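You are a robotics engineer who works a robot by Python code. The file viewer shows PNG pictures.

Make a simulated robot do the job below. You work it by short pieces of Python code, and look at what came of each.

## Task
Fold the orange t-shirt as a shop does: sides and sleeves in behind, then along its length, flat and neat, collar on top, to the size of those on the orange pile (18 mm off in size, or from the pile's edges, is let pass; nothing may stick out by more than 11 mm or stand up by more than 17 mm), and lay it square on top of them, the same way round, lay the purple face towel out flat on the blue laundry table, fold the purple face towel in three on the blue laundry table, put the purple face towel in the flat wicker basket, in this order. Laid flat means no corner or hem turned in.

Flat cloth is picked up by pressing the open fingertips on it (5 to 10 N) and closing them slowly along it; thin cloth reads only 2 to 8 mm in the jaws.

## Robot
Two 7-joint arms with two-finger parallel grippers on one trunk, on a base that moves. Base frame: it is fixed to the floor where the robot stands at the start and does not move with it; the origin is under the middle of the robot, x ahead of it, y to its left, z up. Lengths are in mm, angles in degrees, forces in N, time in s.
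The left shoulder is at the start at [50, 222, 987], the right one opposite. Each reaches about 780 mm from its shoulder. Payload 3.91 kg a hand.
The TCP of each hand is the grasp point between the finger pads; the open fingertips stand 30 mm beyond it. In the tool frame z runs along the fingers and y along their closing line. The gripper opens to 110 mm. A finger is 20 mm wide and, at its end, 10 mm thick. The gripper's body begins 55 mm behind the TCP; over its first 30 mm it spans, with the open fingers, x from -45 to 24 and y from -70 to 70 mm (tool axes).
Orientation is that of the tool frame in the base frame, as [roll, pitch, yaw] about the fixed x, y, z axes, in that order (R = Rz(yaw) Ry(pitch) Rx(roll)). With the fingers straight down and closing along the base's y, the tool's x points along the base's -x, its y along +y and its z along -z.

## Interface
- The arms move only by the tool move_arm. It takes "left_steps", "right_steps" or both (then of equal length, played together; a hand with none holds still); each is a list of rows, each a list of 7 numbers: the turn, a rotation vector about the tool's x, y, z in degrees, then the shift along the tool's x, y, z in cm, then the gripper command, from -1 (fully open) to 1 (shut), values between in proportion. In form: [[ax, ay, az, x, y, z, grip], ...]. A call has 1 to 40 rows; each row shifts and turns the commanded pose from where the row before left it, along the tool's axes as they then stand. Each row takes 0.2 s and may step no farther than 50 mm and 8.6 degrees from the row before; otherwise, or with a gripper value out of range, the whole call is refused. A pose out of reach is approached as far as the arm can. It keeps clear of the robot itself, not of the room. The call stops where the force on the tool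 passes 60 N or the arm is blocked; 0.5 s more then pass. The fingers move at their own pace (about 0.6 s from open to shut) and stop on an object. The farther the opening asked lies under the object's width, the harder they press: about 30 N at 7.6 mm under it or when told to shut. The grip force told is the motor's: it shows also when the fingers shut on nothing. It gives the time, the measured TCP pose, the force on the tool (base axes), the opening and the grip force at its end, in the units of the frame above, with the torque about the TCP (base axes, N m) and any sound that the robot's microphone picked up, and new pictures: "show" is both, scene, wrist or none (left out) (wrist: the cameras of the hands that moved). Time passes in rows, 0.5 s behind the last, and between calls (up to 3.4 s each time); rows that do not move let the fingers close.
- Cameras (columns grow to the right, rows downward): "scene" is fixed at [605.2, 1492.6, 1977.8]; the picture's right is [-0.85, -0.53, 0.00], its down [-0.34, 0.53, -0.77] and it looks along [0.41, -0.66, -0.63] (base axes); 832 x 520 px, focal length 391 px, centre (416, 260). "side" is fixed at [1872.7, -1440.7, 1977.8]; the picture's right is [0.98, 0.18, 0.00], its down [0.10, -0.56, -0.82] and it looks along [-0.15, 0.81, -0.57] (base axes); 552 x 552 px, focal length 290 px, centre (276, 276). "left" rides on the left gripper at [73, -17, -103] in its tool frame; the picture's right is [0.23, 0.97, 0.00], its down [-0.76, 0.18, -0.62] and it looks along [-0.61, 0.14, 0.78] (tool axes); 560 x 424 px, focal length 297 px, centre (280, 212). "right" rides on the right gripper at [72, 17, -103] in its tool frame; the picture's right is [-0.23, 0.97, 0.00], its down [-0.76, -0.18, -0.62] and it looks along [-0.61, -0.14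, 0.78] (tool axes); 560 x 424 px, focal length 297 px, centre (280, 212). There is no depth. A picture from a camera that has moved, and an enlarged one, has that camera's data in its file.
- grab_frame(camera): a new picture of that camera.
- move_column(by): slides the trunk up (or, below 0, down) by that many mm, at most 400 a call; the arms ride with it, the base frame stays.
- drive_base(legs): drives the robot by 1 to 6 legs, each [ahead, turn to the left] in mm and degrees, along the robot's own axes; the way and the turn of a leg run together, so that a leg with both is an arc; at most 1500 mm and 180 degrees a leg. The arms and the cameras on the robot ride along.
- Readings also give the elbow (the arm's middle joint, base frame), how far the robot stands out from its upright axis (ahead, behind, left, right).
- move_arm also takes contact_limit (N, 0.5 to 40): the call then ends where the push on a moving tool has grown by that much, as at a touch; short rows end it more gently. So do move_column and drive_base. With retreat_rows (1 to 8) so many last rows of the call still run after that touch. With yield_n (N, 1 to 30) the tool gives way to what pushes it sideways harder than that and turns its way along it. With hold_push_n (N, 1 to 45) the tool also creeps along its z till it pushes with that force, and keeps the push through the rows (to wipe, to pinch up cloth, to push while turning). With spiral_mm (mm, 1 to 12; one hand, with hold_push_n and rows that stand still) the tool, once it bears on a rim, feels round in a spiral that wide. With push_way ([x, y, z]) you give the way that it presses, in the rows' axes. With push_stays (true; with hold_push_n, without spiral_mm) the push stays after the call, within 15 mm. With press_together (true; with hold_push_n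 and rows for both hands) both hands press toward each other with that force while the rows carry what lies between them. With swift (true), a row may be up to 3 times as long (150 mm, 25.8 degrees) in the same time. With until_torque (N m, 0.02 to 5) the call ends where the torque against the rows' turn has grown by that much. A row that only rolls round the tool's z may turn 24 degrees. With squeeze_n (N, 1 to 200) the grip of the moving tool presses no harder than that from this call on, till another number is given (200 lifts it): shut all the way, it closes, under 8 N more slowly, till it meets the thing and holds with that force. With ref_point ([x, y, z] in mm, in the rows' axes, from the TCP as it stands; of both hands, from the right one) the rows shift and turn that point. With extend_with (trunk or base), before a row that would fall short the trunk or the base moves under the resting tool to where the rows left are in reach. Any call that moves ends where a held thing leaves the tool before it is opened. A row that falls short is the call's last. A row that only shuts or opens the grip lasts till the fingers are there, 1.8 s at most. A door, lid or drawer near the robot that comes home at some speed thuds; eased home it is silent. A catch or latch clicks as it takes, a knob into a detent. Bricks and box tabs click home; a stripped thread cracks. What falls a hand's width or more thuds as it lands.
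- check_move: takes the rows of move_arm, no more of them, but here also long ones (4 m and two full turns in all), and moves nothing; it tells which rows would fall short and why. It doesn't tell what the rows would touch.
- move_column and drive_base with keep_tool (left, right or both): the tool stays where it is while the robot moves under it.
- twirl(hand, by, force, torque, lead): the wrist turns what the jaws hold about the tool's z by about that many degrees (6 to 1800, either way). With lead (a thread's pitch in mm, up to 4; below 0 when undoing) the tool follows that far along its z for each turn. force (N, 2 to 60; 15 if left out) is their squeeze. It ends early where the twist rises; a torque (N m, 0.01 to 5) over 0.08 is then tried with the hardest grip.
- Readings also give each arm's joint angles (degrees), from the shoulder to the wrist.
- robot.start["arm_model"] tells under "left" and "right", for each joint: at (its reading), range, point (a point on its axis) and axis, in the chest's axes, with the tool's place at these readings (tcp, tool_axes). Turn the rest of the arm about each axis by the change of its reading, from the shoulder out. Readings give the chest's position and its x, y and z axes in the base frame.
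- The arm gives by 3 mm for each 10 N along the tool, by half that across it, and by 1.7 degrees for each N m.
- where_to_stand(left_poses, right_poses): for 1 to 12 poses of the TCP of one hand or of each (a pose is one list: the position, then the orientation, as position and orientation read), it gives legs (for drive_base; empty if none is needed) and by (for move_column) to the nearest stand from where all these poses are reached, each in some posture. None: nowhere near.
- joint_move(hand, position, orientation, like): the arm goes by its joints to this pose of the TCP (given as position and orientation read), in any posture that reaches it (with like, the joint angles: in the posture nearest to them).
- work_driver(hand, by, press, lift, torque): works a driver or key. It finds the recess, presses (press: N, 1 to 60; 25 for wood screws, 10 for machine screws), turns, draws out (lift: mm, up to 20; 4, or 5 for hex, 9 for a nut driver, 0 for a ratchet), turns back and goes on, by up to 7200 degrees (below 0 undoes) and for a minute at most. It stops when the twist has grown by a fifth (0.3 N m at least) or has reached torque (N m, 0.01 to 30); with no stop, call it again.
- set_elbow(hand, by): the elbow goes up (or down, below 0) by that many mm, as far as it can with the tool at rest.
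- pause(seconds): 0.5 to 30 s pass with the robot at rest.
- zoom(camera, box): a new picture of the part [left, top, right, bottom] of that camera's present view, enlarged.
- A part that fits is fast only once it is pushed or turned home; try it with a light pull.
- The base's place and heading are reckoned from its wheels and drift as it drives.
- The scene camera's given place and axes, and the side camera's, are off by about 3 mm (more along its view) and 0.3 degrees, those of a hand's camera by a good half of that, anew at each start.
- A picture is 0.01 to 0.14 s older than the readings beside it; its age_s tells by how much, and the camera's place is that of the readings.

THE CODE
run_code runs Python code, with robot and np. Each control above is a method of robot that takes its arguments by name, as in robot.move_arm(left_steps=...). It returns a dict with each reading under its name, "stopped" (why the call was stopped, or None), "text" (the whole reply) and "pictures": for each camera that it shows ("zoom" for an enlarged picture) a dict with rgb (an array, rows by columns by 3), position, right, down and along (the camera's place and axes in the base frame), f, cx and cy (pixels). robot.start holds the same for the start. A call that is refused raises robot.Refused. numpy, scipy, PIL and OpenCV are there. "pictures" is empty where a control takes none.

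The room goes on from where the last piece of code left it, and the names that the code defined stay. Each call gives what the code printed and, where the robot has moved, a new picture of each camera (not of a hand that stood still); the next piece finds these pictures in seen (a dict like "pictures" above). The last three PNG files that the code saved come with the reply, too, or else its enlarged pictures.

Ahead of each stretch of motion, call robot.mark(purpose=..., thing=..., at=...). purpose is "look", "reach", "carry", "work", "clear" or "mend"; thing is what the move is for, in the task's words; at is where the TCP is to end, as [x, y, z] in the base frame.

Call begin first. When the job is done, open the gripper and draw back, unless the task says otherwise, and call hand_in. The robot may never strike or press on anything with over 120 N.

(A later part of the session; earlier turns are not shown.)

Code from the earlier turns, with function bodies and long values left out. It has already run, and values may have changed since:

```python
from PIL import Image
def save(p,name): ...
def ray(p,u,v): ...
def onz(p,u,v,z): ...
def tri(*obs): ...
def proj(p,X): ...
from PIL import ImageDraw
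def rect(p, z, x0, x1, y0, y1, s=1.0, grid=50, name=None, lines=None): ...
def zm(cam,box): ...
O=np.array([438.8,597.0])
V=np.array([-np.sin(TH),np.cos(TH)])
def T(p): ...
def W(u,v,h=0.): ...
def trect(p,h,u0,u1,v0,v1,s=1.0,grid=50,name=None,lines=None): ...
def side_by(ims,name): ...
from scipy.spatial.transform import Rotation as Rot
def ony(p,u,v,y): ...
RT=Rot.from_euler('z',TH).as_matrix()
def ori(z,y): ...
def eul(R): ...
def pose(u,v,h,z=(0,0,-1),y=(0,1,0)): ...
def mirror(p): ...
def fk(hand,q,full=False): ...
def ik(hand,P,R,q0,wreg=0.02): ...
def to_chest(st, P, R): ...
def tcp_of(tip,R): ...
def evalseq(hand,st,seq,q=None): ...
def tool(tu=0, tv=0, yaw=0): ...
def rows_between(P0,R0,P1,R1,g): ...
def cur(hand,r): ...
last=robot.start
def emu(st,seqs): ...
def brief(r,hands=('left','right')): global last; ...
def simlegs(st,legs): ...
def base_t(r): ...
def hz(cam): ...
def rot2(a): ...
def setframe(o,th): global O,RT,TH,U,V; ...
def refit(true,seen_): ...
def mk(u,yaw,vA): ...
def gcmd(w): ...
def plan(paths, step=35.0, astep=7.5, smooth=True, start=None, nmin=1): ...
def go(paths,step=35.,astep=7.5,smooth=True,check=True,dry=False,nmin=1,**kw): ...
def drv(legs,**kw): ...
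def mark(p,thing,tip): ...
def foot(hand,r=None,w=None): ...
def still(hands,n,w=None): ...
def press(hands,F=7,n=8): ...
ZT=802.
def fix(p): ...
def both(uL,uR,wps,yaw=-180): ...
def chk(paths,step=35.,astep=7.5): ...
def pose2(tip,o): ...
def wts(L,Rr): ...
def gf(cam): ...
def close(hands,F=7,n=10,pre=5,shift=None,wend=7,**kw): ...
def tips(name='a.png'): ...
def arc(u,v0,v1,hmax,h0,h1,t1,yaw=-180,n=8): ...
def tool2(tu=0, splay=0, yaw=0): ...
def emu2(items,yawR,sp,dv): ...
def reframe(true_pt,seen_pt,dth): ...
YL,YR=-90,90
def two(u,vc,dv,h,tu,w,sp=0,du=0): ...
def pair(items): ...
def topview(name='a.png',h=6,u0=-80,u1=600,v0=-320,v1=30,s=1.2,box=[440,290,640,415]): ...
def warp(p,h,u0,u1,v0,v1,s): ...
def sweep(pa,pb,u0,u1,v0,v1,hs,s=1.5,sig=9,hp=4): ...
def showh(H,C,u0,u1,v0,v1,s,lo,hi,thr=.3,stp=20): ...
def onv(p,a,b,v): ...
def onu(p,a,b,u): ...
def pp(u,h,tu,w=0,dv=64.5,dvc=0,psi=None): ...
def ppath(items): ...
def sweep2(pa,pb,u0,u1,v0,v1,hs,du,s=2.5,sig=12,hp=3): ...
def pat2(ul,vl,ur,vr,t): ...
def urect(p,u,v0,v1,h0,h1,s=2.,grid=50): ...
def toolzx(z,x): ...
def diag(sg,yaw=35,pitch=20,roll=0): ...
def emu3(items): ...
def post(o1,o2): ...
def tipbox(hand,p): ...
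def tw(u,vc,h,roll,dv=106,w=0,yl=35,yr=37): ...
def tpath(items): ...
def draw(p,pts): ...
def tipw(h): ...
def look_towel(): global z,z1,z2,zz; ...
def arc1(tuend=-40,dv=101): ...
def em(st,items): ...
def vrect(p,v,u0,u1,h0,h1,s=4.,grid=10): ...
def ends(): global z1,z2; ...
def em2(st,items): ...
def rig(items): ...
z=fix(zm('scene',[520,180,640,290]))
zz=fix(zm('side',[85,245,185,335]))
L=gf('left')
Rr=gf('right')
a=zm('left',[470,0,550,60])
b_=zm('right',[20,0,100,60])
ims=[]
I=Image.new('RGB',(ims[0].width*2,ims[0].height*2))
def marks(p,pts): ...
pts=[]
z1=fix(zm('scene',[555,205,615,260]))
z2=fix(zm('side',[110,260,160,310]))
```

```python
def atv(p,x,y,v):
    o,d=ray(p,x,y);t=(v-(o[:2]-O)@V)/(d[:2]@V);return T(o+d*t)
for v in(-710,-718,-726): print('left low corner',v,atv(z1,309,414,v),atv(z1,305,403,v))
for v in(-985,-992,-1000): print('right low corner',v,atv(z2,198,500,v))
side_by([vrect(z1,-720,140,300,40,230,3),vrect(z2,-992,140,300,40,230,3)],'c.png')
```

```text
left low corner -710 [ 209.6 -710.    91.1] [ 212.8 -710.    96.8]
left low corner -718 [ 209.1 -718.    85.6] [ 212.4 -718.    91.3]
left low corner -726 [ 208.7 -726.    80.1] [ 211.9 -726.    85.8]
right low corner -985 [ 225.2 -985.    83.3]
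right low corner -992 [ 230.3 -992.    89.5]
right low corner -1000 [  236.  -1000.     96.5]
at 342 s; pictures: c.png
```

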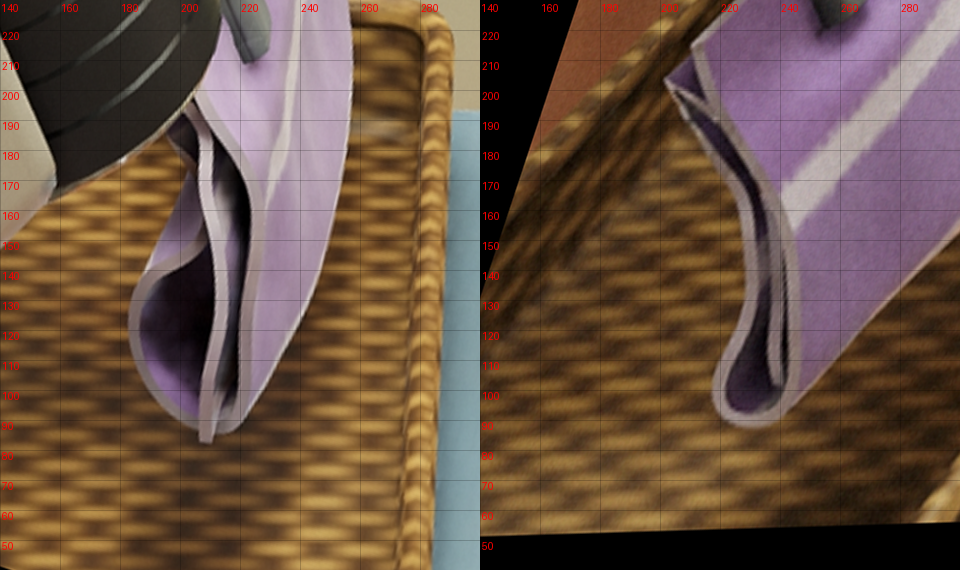

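```python
def vb_(u): return -851+ (u-174)*np.tan(np.radians(2.3))
seq=[(243,150,26),(241,116,28),(222,98,29),(180,72,30),(148,44,30)]
r=go(rig([(u,vb_(u)-1,h,2.3,tu,0,86) for u,h,tu in seq]),step=14)
def look_b():
    global z,zz,z1,z2
    z=fix(zm('scene',[540,205,630,285]));zz=fix(zm('side',[90,262,170,330]))
    side_by([Image.fromarray(z['rgb']),Image.fromarray(zz['rgb'])],'a.png')
    side_by([trect(z,15,0,330,-1060,-640,1.4),trect(zz,15,0,330,-1060,-640,1.4)],'c.png')
look_b()
```

```text
t 348.5 stopped None base [339.3, 59.5, -28.3] chest [337.7, 62.7, 1075.6]
  left tip [ 144.  -766.9   43.9] z [ 0.5   0.02 -0.87] y [0.87 0.04 0.5 ] F [0.5, -1.5, -0.8] w 8.0 gf 25.8 q [100, -11, -108, 82, 79, -90, 38]
  right tip [ 151.8 -939.    43.8] z [ 0.5   0.02 -0.87] y [-0.87 -0.04 -0.5 ] F [0.6, -2.1, -0.3] w 9.0 gf 26.9 q [97, 54, -107, 98, 86, -49, -78]
at 349 s; pictures: scene, right, left, side, a.png, c.png
```

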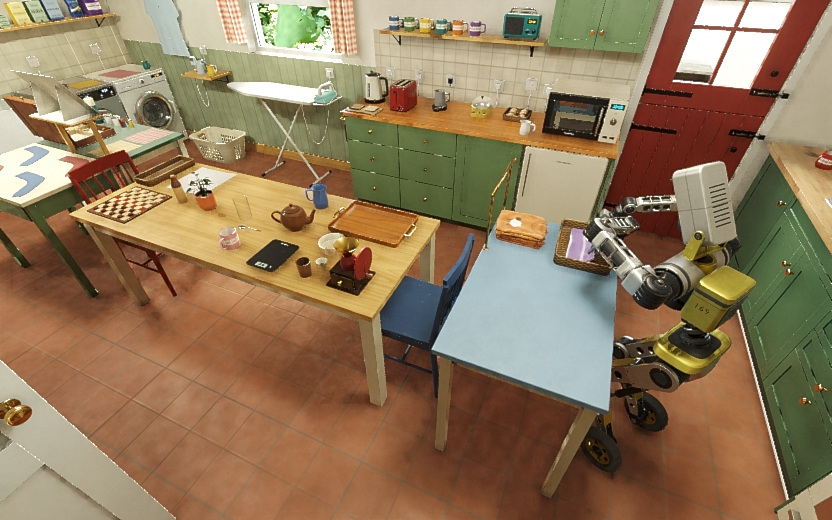

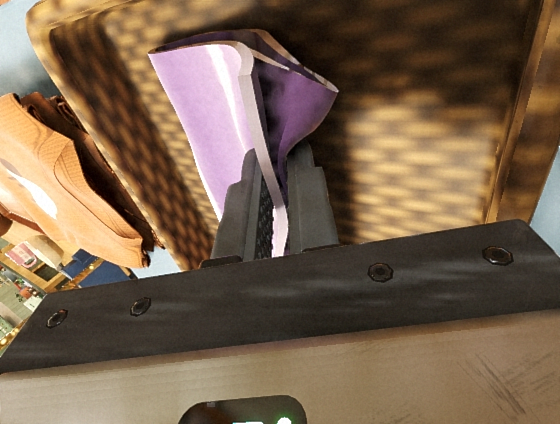

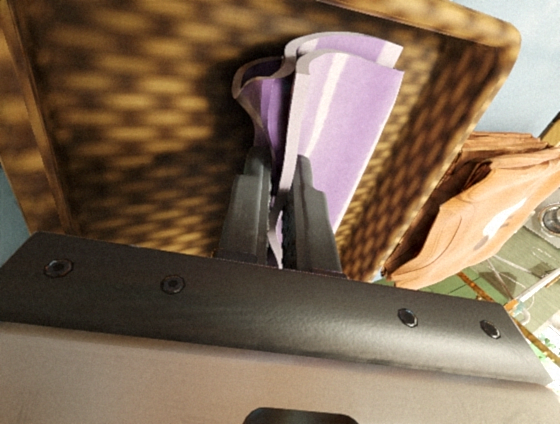

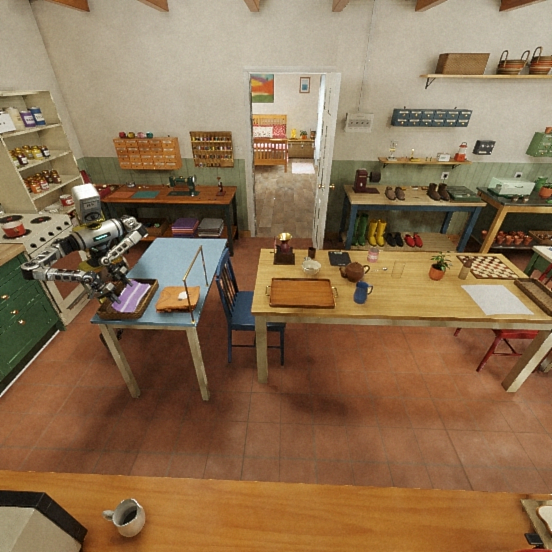

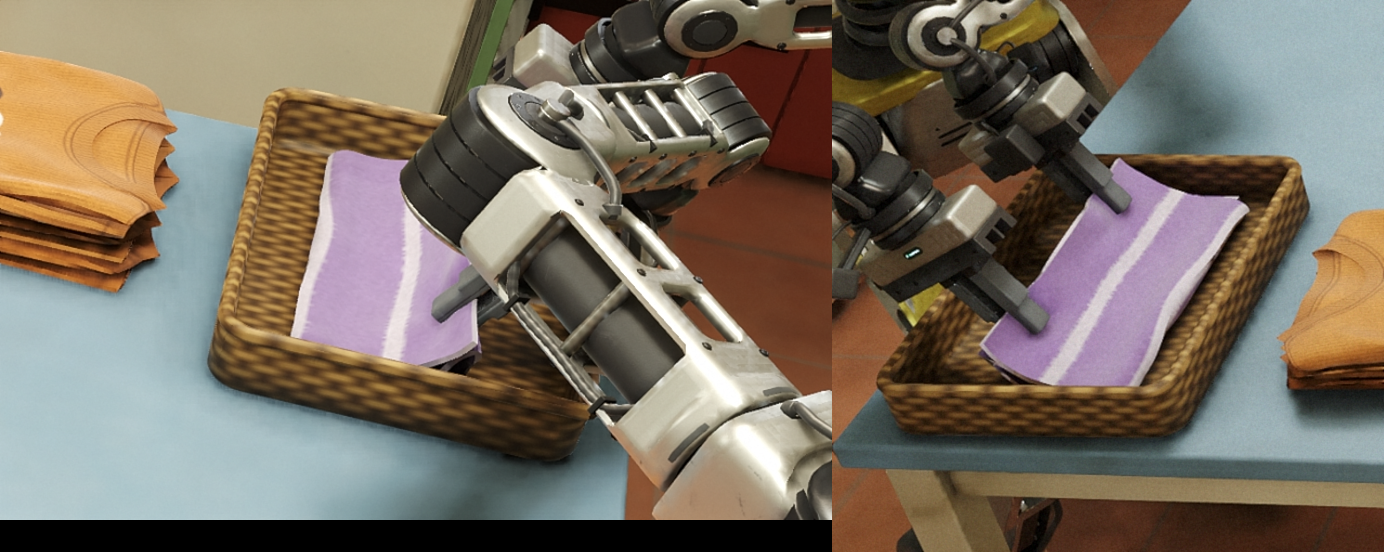

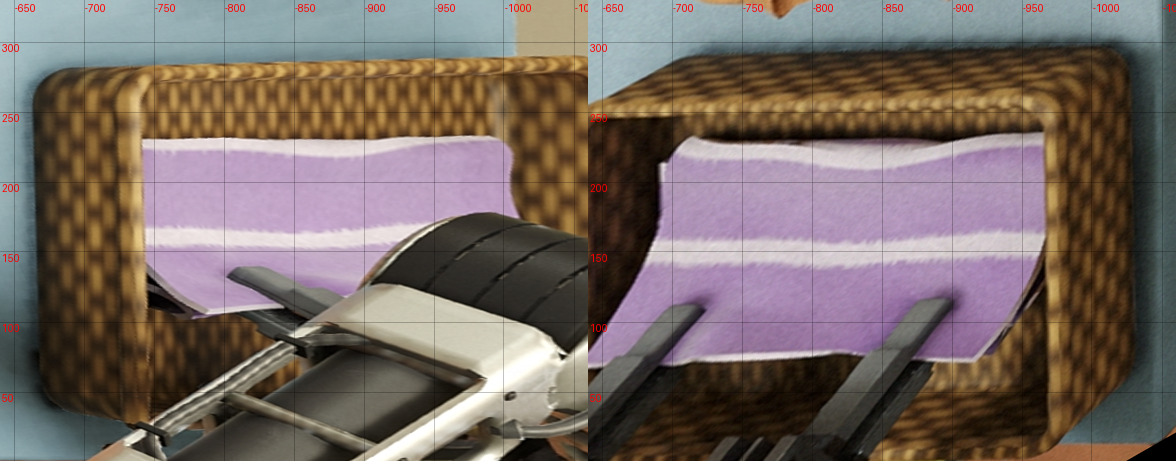

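```python
R_=lambda s:rig([(u,vb_(u)-1,h,2.3,tu,w,86) for u,h,tu,w in s])
s1=[(139,23,28,0)];s2=[(137,27,28,30)];s3=[(114,48,27,36),(102,88,20,40)]
c=chk(R_(s1+s2+s3),step=14);print(c)
if 'short' not in c[1]:
    r=go(R_(s1),step=8)
    mark('clear','purple face towel',(102,-854,88))
    r=go(R_(s2),nmin=3)
    r=go(R_(s3),step=14)
    look_b()
```

```text
(8, 'every row is in reach')
t 349.5 stopped None base [339.3, 59.5, -28.3] chest [337.6, 62.7, 1076.8]
  left tip [ 136.6 -767.8   23.2] z [ 0.48  0.02 -0.88] y [0.88 0.03 0.48] F [-0.4, -1.2, 0.0] w 8.0 gf 25.8 q [98, -12, -109, 81, 78, -88, 39]
  right tip [ 142.9 -939.4   22.9] z [ 0.47  0.02 -0.88] y [-0.88 -0.04 -0.47] F [0.3, -0.8, 0.5] w 9.0 gf 26.9 q [96, 54, -109, 99, 85, -48, -77]
t 350.7 stopped None base [339.3, 59.5, -28.3] chest [337.6, 62.6, 1076.8]
  left tip [ 133.1 -767.    26.8] z [ 0.47  0.02 -0.88] y [0.88 0.04 0.47] F [-0.9, -0.8, -0.7] w 30.0 gf 0.0 q [98, -11, -108, 82, 79, -89, 39]
  right tip [ 140.9 -939.5   27.2] z [ 0.47  0.02 -0.88] y [-0.88 -0.03 -0.47] F [0.1, -2.4, -2.2] w 30.2 gf 0.0 q [96, 54, -108, 99, 86, -48, -77]
t 352.8 stopped None base [339.3, 59.5, -28.3] chest [337.6, 62.6, 1075.8]
  left tip [  98.7 -768.7   88.1] z [ 0.34  0.01 -0.94] y [0.94 0.04 0.34] F [0.7, 0.4, -1.1] w 41.0 gf 0.1 q [103, -10, -99, 83, 88, -92, 36]
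  right tip [ 105.3 -941.2   88.6] z [ 0.34  0.02 -0.94] y [-0.94 -0.04 -0.34] F [1.4, -2.7, 0.0] w 40.2 gf 0.1 q [106, 56, -107, 101, 95, -65, -81]
at 353 s; pictures: scene, right, left, side, a.png, c.png
```

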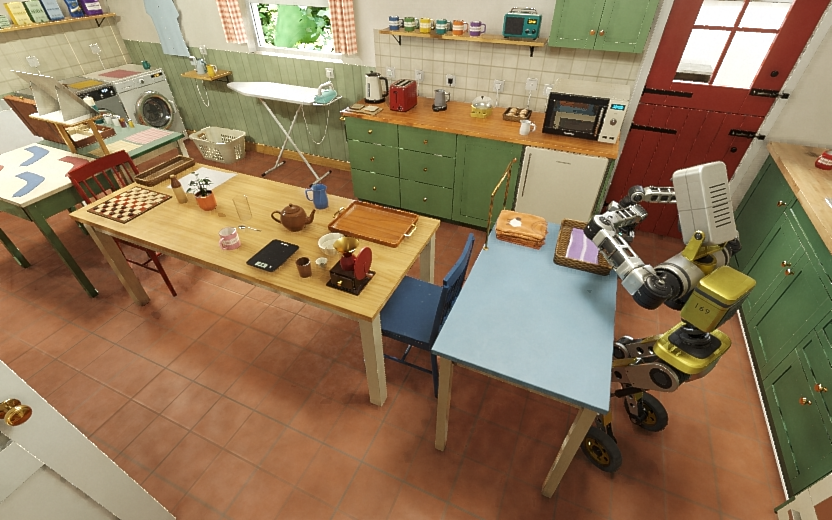

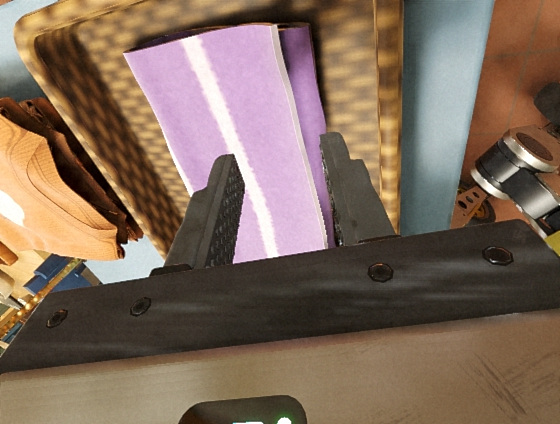

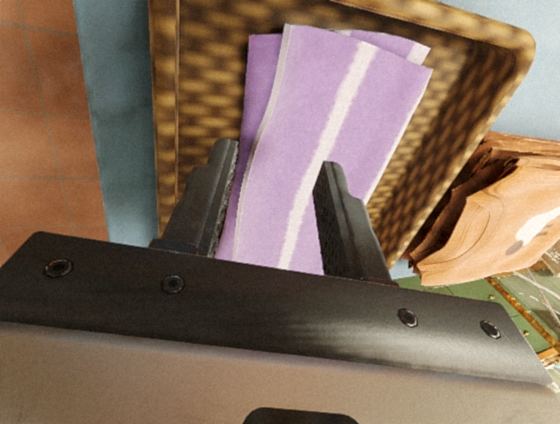

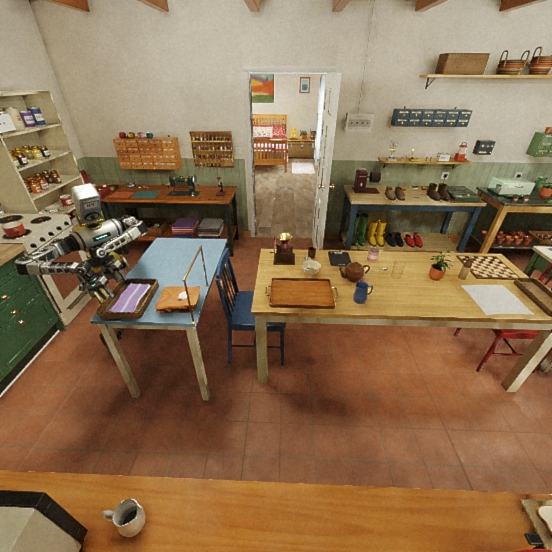

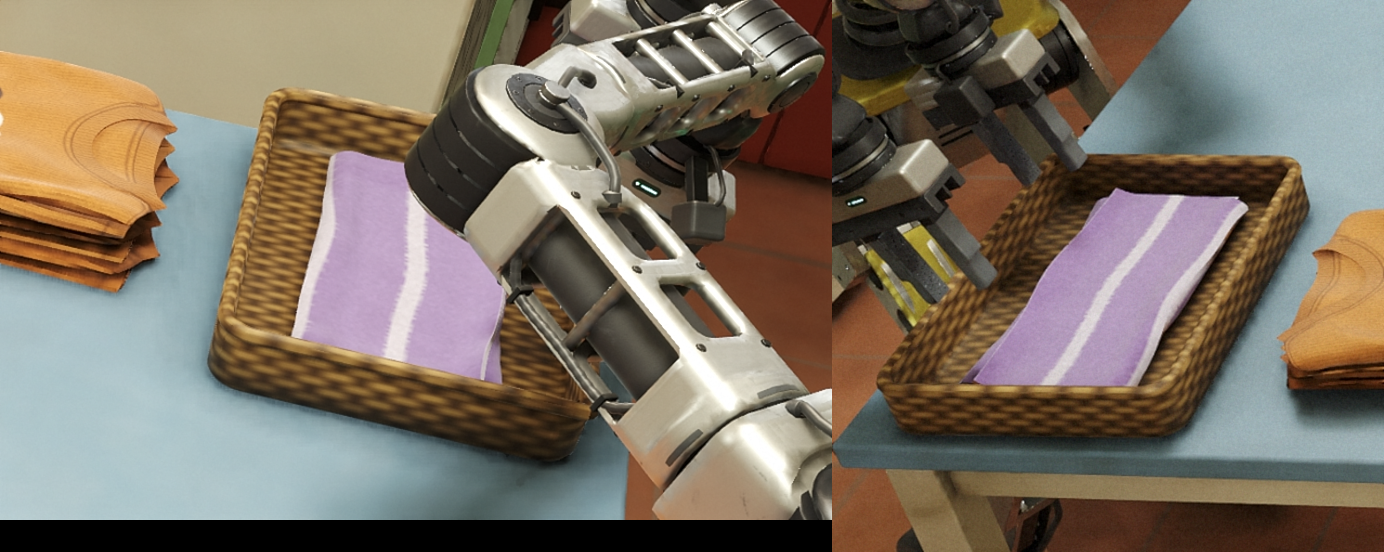

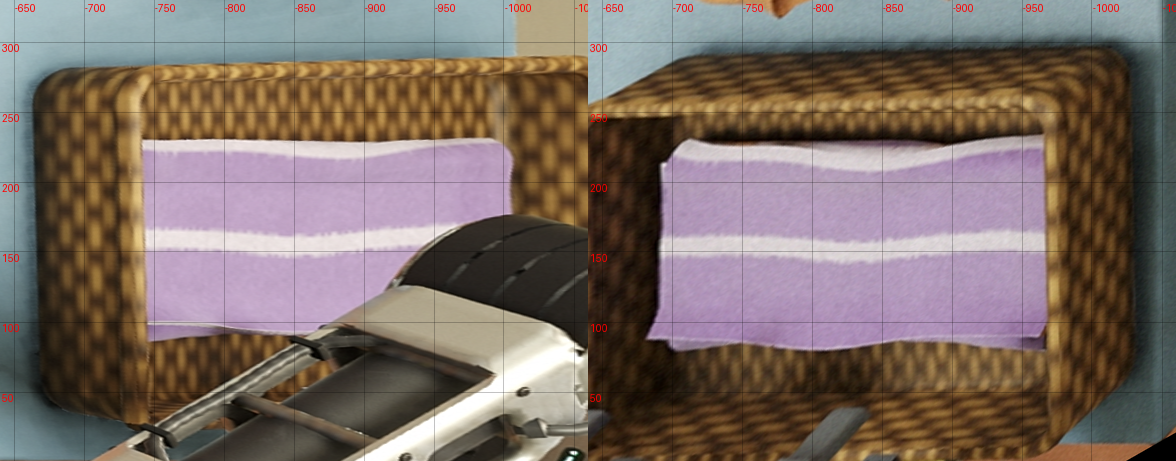

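```python
p=rig([(92,-815,150,-6,10,70,100),(85,-740,205,-22,0,90,125)])
c=chk(p,step=30);print(c)
if 'short' not in c[1]:
    mark('clear','purple face towel',(85,-740,205))
    r=go(p,step=30)
z=fix(zm('scene',[480,195,630,289]));zz=fix(zm('side',[95,255,205,335]))
side_by([Image.fromarray(z['rgb']),Image.fromarray(zz['rgb'])],'a.png')
z1=fix(zm('scene',[488,200,556,256]));z2=fix(zm('side',[150,275,206,320]))
side_by([Image.fromarray(z1['rgb']),Image.fromarray(z2['rgb'])],'b.png')
side_by([trect(z1,59,300,630,-1020,-700,1.8),trect(z2,59,300,630,-1020,-700,1.8)],'c.png')
```

```text
(7, 'every row is in reach')
t 354.7 stopped None base [339.3, 59.5, -28.3] chest [337.6, 62.6, 1076.1]
  left tip [ 131.  -624.1  205.4] z [ 0.  0. -1.] y [ 0.93 -0.37  0.  ] F [0.0, -0.3, -0.9] w 90.0 gf 0.1 q [107, 24, -80, 105, 110, -102, 5]
  right tip [  38.9 -855.2  204.4] z [ 0.   -0.01 -1.  ] y [-0.93  0.38 -0.01] F [0.9, -1.4, -1.6] w 90.2 gf 0.0 q [123, 46, -104, 105, 114, -95, -43]
at 355 s; pictures: scene, right, left, side, a.png, b.png, c.png
```

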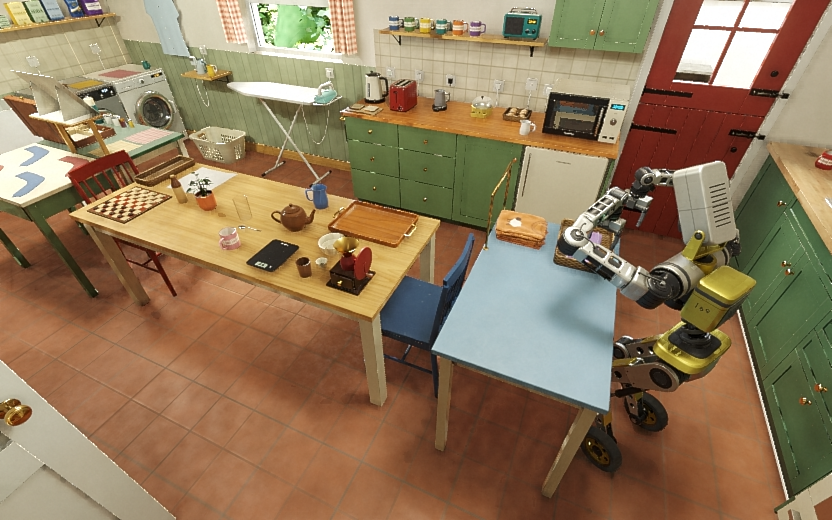

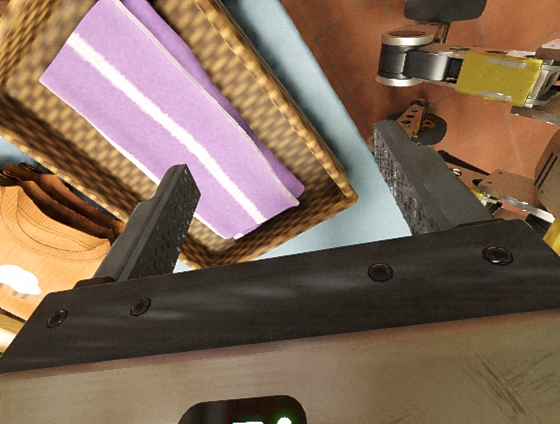

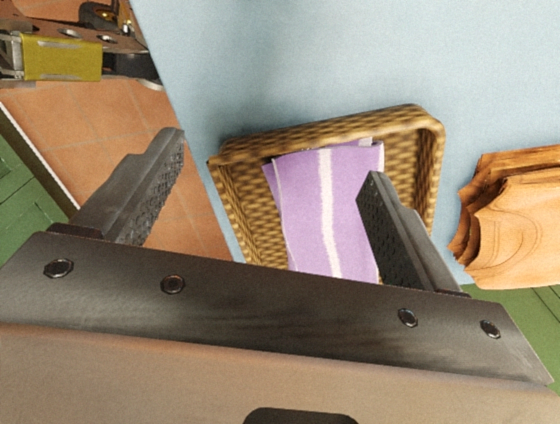

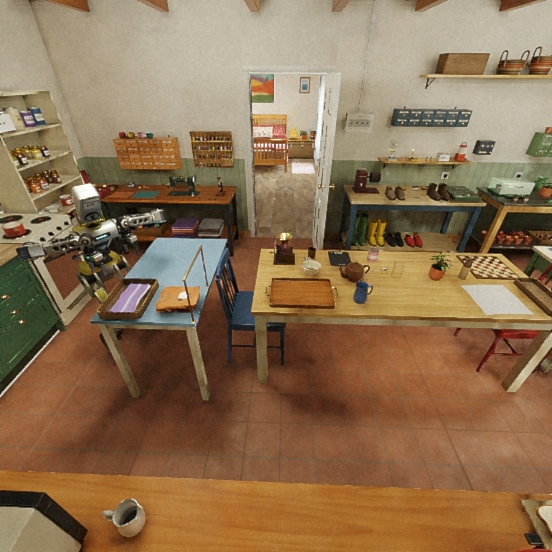

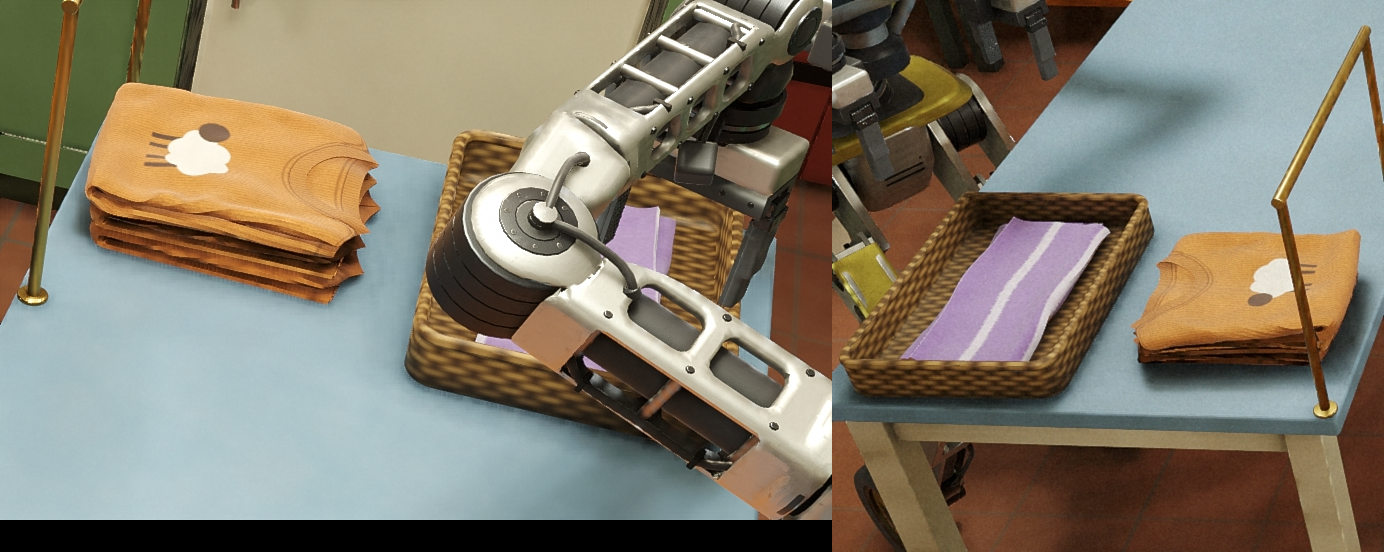

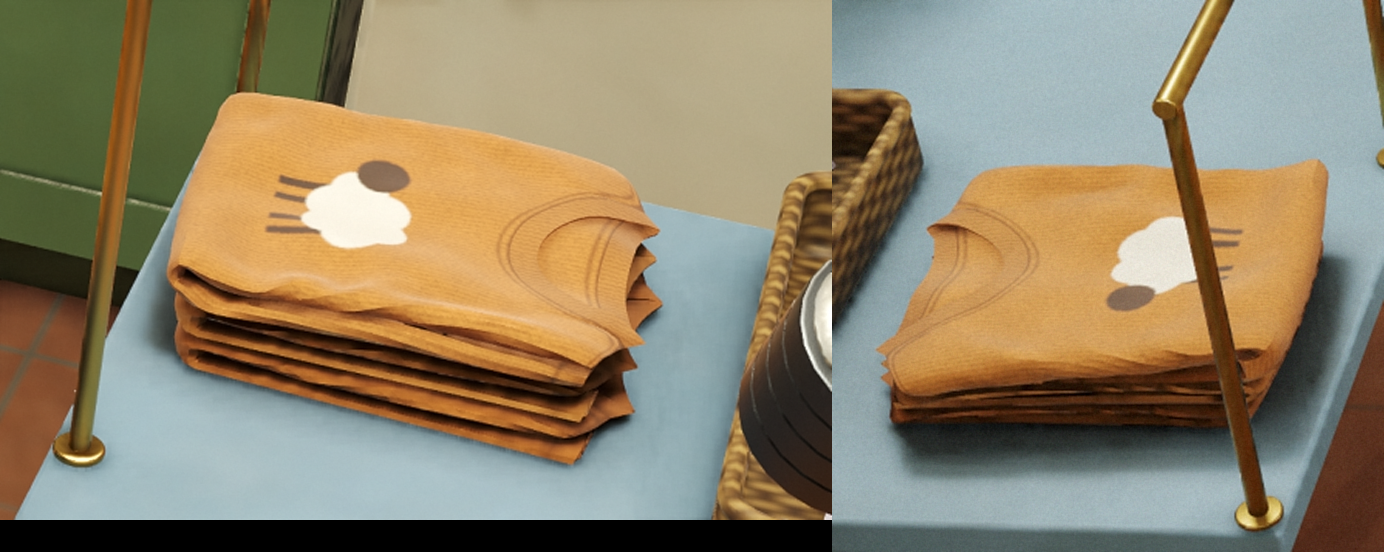

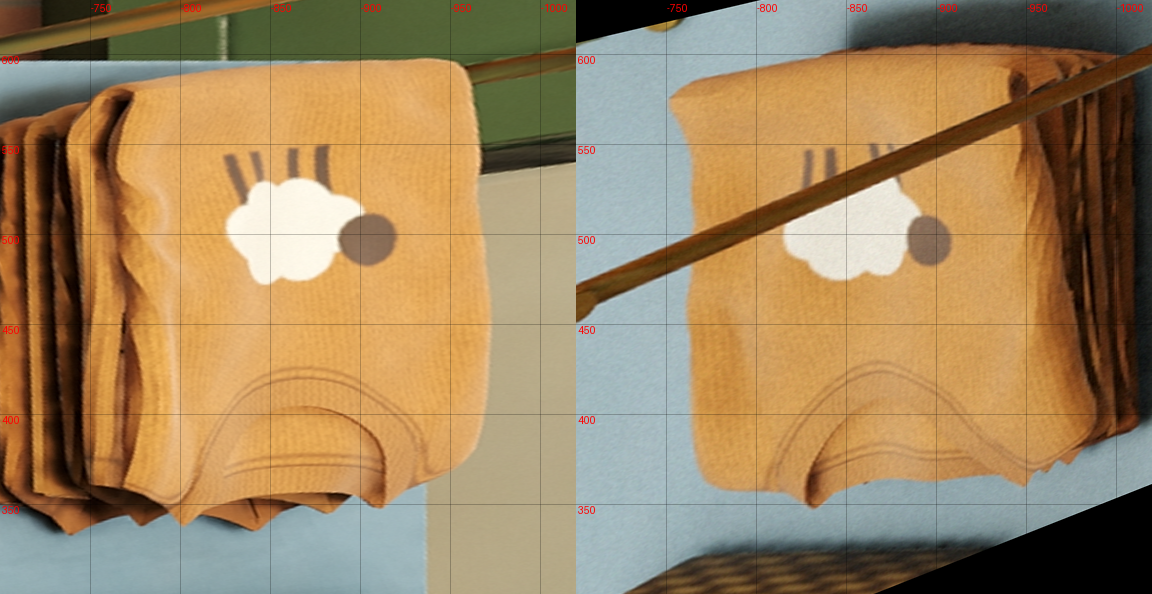

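Request:
hand_in()

```text
Handed in.
```

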